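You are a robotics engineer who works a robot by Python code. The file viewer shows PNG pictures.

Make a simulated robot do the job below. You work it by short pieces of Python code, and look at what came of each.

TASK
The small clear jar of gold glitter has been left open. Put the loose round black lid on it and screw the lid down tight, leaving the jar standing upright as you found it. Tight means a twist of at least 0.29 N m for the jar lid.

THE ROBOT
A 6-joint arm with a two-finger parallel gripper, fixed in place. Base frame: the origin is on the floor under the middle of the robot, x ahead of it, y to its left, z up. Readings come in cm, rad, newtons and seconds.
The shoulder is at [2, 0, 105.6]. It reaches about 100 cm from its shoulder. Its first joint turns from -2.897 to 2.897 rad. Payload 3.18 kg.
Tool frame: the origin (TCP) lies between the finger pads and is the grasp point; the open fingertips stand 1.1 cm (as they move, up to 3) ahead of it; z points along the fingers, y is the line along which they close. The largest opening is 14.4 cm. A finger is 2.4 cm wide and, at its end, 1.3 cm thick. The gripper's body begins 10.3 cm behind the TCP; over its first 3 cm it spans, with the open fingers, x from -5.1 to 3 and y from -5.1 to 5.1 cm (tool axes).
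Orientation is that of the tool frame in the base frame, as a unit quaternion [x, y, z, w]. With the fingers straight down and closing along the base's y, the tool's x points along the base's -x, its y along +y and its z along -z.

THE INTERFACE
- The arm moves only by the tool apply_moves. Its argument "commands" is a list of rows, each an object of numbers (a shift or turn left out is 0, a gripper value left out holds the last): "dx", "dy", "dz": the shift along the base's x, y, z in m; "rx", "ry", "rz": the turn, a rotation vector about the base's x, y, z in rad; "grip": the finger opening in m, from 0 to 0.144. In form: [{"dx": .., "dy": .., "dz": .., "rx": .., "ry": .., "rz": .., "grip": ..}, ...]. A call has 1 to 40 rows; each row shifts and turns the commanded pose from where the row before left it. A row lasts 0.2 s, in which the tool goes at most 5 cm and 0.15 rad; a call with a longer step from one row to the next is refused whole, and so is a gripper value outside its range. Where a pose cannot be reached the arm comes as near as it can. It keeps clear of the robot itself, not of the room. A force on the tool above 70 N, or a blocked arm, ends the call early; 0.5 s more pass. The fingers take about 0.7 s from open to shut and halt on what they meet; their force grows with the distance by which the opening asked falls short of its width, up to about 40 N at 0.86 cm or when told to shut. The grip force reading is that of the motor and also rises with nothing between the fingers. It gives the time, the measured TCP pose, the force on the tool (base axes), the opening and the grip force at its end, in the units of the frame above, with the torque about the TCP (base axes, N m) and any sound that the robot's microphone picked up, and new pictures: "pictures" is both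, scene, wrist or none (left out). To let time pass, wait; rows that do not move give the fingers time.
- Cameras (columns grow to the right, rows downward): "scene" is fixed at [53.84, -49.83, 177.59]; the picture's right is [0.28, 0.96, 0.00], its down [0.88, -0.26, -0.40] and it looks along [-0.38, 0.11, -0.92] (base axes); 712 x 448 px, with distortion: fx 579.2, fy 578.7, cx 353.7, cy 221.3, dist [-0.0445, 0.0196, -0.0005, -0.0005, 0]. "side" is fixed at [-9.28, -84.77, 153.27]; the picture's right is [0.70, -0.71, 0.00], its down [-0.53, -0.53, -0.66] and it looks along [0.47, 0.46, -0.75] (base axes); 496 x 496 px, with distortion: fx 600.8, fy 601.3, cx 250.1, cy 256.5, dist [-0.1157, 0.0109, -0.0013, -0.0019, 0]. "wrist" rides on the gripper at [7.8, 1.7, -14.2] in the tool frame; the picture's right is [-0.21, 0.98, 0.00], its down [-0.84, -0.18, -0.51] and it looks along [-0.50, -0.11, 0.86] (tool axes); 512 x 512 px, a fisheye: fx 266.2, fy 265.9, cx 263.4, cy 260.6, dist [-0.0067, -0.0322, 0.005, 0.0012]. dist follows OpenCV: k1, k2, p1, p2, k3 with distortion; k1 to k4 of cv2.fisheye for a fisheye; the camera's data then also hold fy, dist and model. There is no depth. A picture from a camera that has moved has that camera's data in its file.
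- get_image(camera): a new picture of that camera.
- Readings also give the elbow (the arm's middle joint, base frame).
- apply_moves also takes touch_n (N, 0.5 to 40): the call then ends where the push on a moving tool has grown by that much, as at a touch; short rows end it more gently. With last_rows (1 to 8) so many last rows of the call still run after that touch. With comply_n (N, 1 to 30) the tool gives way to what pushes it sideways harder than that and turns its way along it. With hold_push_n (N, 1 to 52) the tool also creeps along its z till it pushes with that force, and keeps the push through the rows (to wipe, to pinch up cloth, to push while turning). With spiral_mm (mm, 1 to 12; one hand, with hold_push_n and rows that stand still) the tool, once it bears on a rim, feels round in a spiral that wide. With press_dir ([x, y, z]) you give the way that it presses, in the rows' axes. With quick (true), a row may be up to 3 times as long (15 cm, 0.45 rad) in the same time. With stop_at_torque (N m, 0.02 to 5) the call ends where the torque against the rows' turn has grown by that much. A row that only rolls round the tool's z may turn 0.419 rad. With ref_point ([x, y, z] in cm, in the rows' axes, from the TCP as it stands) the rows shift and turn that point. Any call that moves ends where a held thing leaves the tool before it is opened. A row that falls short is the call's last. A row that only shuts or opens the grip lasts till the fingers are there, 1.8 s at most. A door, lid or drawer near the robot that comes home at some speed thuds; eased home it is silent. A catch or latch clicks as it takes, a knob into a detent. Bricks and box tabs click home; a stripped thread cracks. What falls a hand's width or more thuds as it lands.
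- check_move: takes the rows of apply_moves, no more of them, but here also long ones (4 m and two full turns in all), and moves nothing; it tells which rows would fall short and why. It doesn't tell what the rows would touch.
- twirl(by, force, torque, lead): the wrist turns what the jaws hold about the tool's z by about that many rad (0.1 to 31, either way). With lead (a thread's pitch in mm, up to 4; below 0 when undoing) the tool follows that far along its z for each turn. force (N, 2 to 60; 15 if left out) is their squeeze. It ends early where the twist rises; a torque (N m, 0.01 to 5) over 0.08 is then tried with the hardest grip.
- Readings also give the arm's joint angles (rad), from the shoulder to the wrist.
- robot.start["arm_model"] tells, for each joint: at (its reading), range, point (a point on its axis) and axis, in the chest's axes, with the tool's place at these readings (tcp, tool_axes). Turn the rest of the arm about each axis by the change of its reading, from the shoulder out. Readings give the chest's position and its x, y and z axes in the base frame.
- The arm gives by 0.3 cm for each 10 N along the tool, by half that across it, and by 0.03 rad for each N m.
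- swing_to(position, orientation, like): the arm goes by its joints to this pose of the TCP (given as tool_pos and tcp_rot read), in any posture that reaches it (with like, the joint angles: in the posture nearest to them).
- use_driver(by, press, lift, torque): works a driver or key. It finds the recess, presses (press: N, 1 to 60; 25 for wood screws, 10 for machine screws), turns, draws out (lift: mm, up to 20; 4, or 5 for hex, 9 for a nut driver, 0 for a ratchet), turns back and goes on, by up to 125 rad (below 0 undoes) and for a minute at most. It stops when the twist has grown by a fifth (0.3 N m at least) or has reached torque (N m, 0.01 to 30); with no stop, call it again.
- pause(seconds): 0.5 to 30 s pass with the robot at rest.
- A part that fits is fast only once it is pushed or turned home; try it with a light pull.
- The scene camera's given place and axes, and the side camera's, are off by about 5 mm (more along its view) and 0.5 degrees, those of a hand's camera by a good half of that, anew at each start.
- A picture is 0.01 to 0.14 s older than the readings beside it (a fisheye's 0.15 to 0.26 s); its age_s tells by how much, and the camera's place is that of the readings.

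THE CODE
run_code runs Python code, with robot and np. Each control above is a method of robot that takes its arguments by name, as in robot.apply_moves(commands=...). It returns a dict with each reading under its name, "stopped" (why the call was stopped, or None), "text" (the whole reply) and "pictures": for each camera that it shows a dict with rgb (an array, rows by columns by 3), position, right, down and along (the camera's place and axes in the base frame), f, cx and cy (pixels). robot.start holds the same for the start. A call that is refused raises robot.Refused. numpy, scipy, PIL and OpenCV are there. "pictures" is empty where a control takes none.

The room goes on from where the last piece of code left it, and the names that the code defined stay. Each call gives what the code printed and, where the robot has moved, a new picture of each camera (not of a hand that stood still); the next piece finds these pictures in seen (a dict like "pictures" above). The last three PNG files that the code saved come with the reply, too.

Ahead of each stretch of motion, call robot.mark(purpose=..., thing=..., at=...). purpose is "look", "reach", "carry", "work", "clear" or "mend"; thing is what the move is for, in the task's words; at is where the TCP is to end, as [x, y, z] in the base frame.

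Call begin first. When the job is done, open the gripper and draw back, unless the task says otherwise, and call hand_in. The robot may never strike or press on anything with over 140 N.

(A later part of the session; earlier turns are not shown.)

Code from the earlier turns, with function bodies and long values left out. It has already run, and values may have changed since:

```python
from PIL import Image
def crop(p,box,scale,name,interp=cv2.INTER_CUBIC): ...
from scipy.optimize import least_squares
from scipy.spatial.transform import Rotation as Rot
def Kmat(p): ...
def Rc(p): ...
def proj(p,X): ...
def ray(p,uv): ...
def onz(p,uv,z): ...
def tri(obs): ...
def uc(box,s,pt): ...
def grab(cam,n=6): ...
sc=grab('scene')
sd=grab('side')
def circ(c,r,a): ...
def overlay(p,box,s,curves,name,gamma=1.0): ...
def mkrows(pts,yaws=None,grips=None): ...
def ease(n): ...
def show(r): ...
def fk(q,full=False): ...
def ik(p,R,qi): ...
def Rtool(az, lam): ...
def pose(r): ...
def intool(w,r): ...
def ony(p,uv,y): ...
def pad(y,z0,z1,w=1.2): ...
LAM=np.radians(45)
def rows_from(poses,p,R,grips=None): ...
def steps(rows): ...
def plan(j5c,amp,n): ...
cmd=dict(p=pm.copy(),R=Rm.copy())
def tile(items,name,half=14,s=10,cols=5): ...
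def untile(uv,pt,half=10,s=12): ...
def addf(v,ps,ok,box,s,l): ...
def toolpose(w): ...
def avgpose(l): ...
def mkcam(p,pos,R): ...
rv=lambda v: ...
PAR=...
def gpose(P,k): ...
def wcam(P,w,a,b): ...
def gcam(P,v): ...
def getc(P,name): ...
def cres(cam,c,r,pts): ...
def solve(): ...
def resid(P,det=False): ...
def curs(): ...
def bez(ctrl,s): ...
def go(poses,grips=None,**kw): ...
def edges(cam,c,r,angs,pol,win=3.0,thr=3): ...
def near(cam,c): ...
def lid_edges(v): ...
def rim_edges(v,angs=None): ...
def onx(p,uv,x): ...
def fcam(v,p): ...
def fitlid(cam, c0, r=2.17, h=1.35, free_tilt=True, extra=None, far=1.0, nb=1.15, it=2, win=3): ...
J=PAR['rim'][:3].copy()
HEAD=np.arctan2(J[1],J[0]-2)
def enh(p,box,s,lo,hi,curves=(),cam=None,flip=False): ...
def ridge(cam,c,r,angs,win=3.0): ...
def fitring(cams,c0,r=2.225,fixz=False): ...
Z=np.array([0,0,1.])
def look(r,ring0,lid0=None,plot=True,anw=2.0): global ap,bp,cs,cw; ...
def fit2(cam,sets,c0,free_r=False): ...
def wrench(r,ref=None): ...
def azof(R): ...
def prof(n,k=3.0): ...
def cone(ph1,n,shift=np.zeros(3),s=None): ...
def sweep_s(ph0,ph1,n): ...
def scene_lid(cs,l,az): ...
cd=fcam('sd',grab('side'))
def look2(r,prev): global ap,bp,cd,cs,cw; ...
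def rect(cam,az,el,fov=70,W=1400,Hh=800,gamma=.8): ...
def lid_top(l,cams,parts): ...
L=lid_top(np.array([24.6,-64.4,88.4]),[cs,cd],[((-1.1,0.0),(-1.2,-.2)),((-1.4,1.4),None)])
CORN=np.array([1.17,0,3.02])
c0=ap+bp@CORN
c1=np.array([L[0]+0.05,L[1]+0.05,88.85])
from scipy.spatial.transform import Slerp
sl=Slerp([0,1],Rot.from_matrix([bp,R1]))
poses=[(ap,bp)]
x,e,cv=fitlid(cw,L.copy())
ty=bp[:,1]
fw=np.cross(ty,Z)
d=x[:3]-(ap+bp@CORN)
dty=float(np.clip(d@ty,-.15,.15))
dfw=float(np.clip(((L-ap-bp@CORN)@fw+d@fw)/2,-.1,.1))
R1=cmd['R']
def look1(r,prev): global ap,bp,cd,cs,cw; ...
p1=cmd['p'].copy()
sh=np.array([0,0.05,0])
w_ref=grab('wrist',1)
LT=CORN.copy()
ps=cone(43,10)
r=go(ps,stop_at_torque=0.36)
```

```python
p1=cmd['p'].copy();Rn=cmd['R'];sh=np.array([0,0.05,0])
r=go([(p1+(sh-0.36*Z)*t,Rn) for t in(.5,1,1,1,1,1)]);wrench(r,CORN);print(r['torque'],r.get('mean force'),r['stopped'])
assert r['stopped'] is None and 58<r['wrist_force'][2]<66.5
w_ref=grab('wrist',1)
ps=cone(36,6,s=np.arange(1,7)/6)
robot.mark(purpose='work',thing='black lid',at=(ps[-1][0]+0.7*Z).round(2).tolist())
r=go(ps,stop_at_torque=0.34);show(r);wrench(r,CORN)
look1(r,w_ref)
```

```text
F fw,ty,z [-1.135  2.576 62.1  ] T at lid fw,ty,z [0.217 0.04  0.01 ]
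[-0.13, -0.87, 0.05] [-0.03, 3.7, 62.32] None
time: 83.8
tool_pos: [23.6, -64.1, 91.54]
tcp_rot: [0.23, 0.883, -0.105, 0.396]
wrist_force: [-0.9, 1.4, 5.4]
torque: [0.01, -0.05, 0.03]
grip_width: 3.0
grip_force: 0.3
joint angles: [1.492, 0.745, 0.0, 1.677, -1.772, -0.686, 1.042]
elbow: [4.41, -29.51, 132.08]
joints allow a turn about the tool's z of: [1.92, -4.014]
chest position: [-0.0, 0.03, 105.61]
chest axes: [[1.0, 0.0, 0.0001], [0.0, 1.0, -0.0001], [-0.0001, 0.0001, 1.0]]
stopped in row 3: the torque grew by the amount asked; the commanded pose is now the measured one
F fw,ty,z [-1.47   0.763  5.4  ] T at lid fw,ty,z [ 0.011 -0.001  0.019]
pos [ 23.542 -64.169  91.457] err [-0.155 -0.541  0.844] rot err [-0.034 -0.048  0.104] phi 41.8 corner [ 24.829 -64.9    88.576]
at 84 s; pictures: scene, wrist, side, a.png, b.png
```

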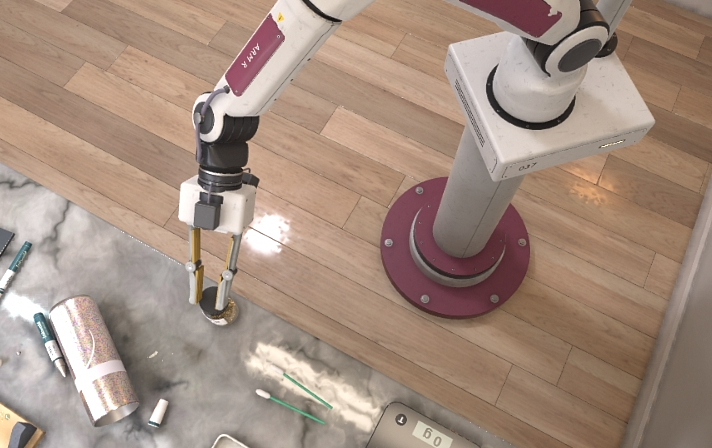

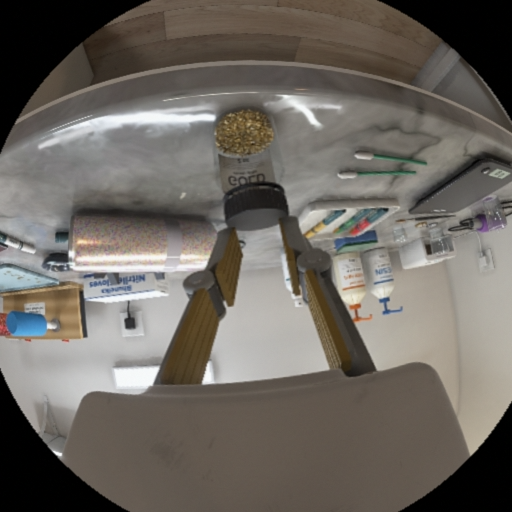

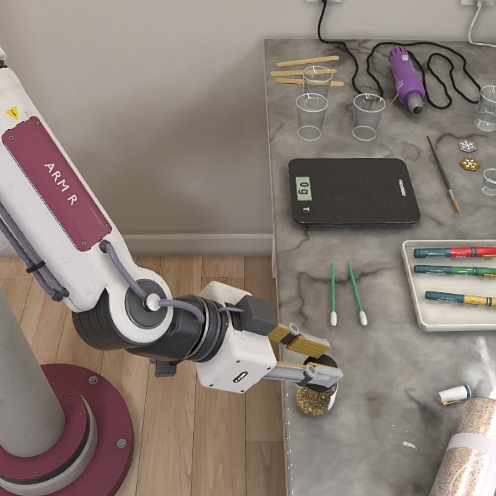

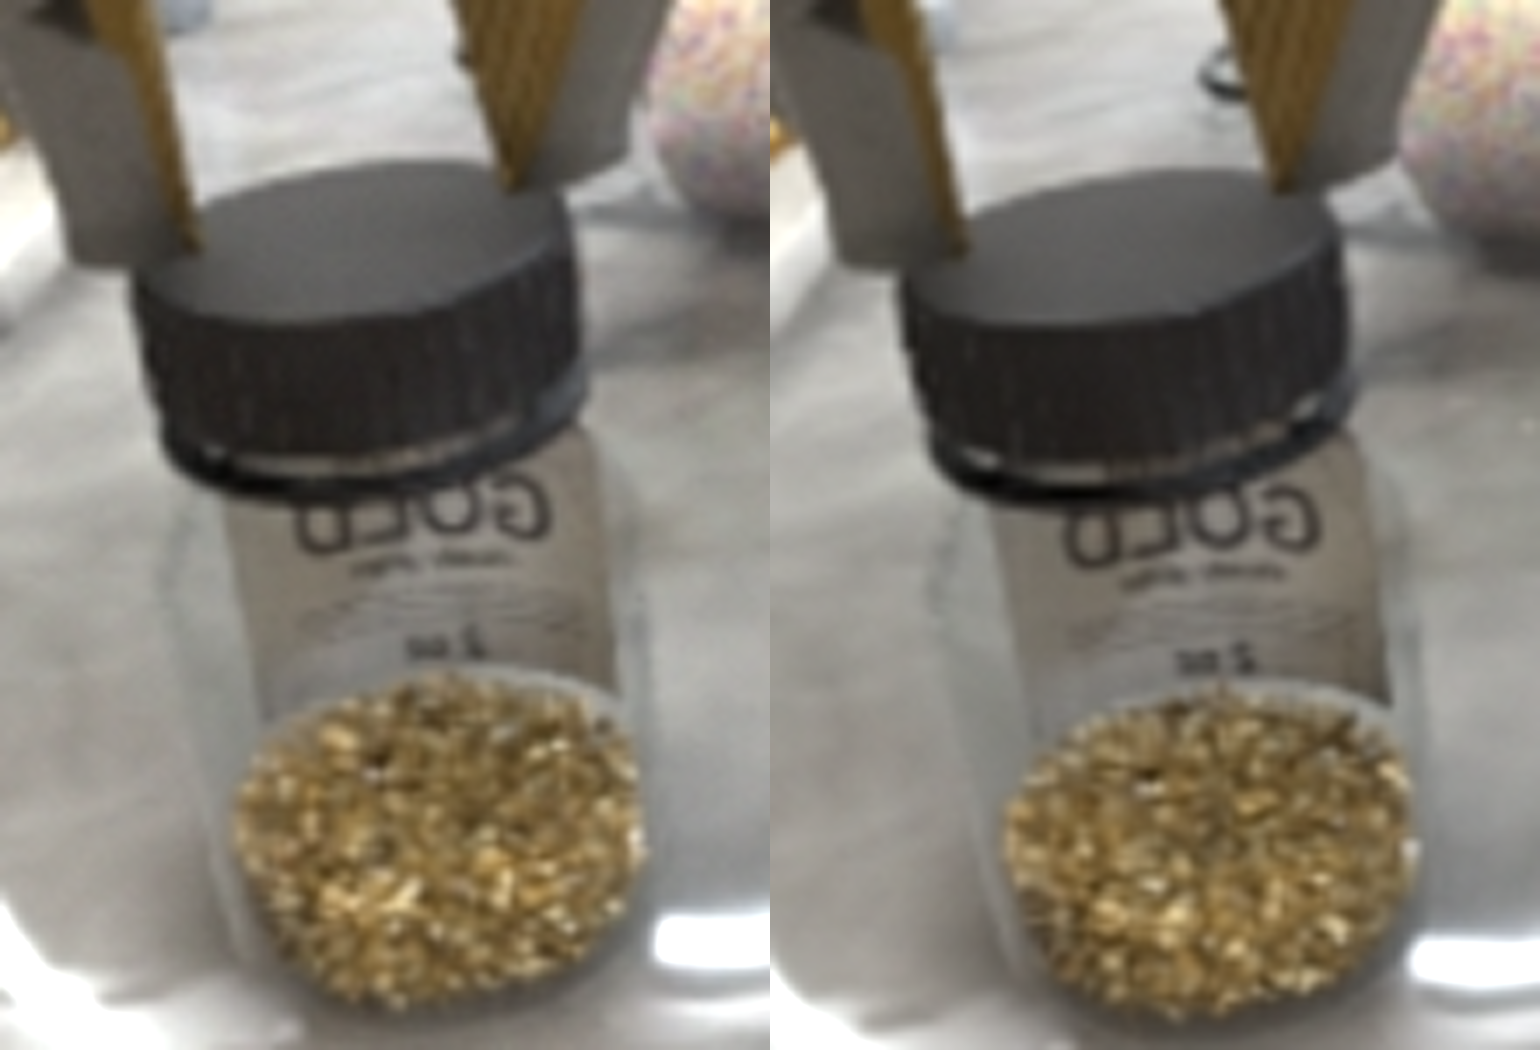

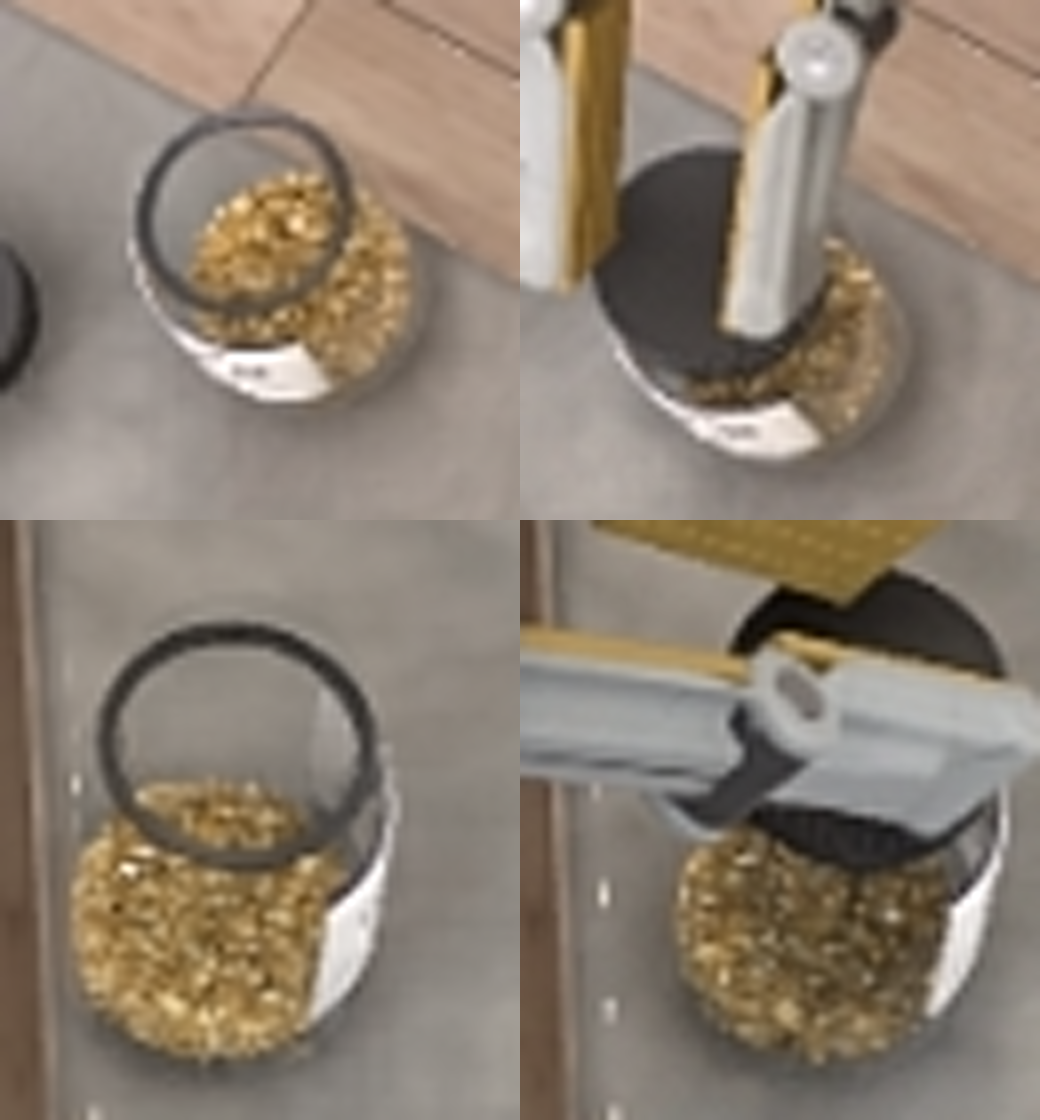

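```python
cmd.update(p=ap.copy(),R=bp.copy());fw=np.cross(bp[:,1],Z)
end=ap+9*Z-6*fw;pts=bez([ap,ap+4*Z,end],ease(9))
robot.mark(purpose='clear',thing='black lid',at=end.round(2).tolist())
r=go([(p,bp) for p in pts],[None,None,None]+[0.144]*6);show(r)
look2(r,w_ref)
Image.fromarray(enh(cw,(190,100,320,250),7,0,210,flip=True)).save('a.png')
Lf=lid_top(np.array([24.8,-64.75,88.45]),[cs,cd],[((-1.4,1.4),(-1,1)),((-1.4,1.4),(-1,1))]);print('moved',np.linalg.norm((Lf-J)[:2]))
Image.fromarray(np.vstack([np.hstack([sc['rgb'][150:448,:480],cs['rgb'][150:448,:480]]),np.hstack([sd['rgb'][:,16:],cd['rgb'][:,16:]])])).save('c.png')
```

```text
time: 86.3
tool_pos: [18.26, -61.2, 100.36]
tcp_rot: [0.228, 0.884, -0.106, 0.393]
wrist_force: [0.1, 0.0, -0.3]
torque: [-0.01, 0.04, -0.02]
grip_width: 14.36
grip_force: 0.1
joint angles: [1.588, 0.543, 0.0, 1.745, -1.963, -0.785, 1.203]
elbow: [1.47, -23.73, 137.32]
joints allow a turn about the tool's z of: [1.745, -4.189]
chest position: [-0.0, 0.02, 105.61]
chest axes: [[1.0, 0.0, 0.0], [0.0, 1.0, 0.0], [0.0, 0.0, 1.0]]
pos [ 18.185 -61.256 100.312] err [-0.121 -0.016 -0.144] rot err [-0.001  0.007  0.001] phi 41.6 centre [ 19.451 -61.989  97.423]
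lid top [ 24.617 -64.686  88.492] 0.26
moved 1.376692348089901
at 86 s; pictures: scene, wrist, side, b.png, a.png, c.png
```

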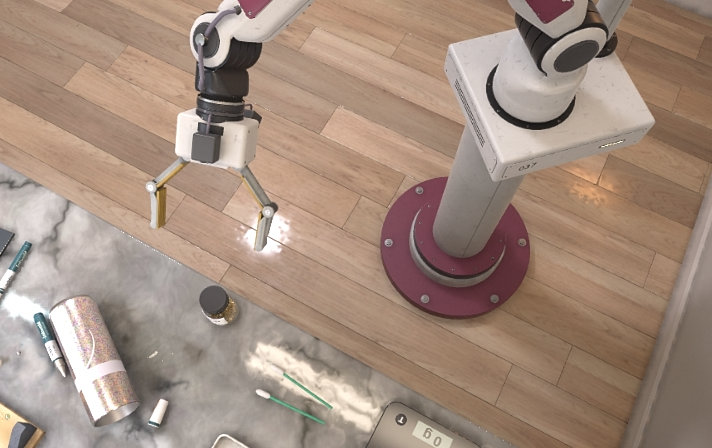

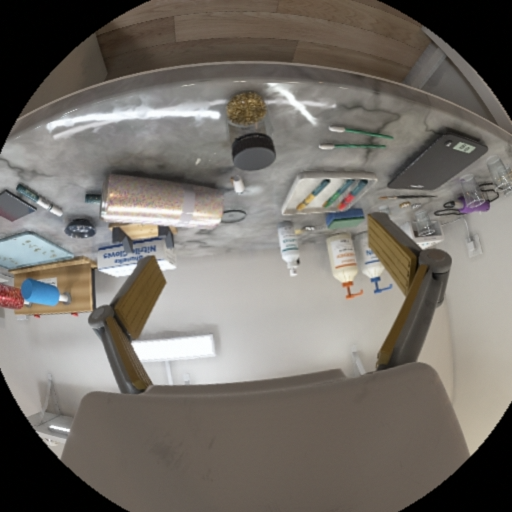

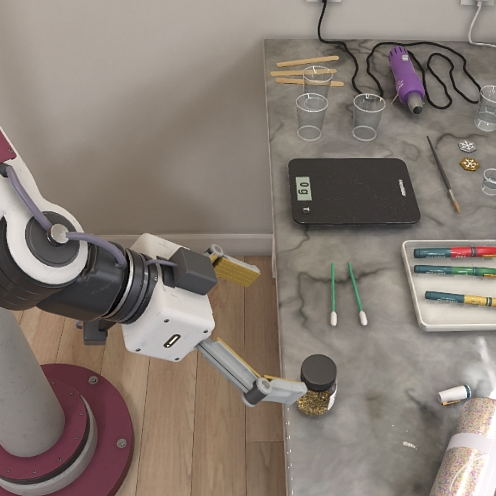

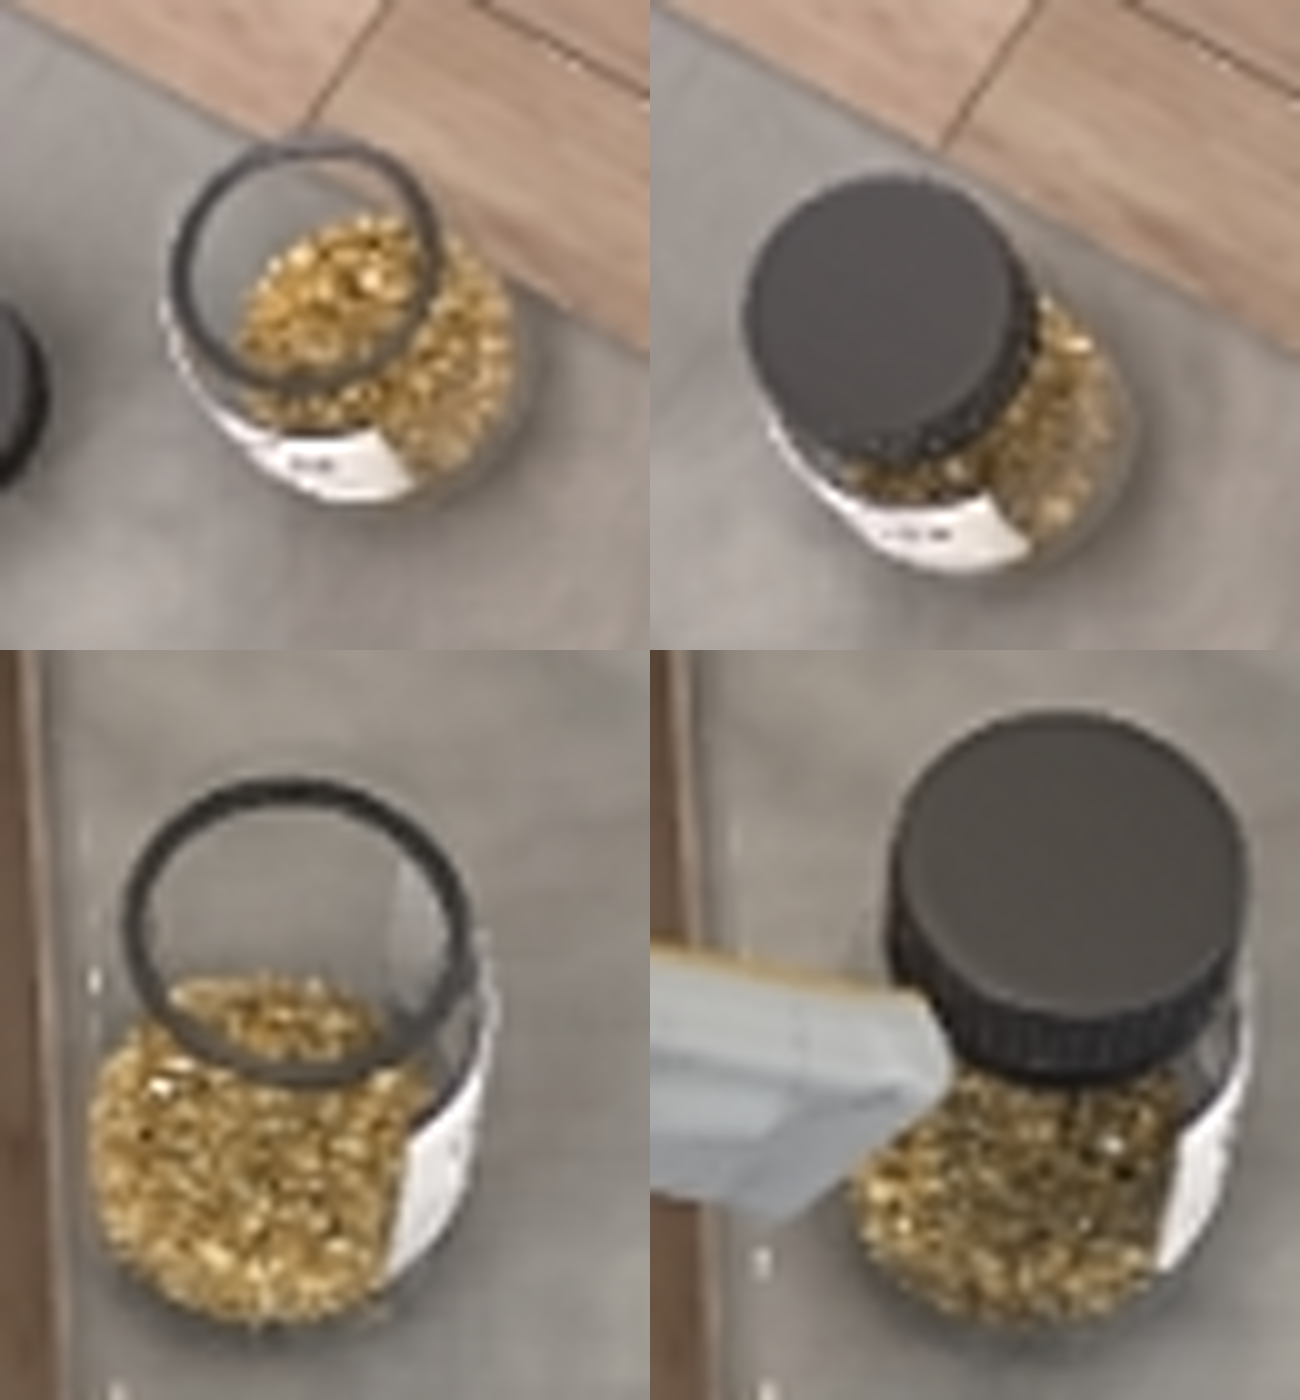

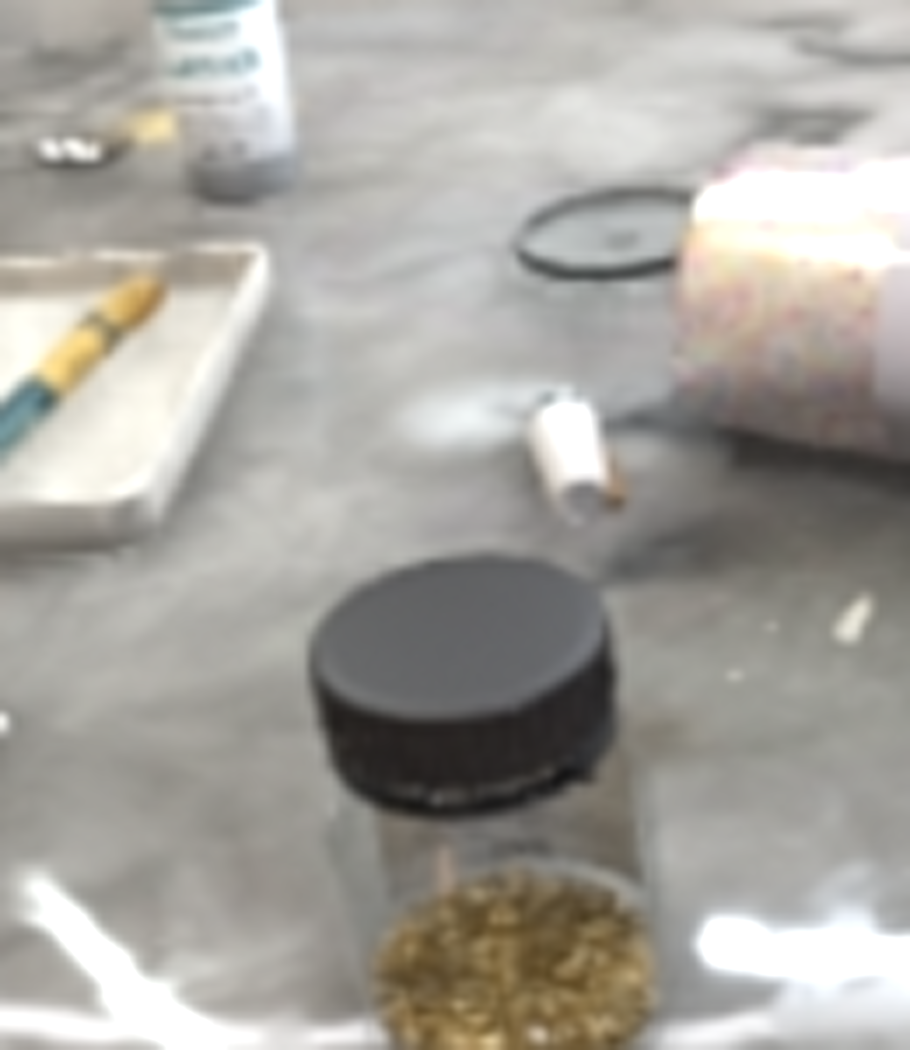

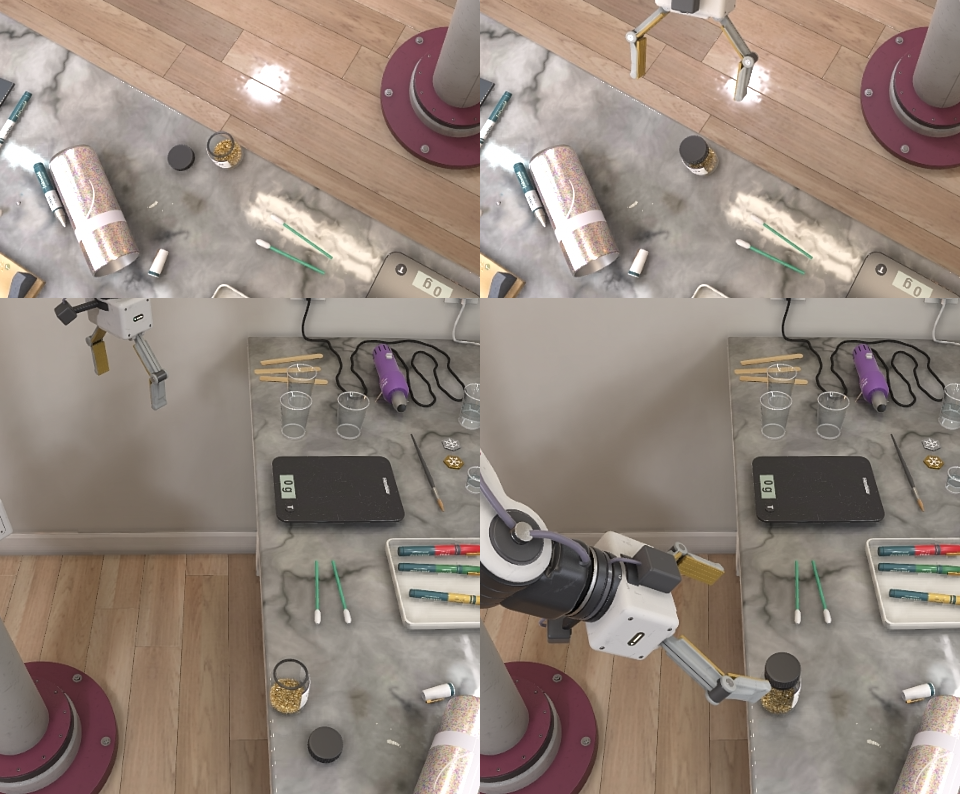

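Request:
hand_in()

```text
Handed in.
```

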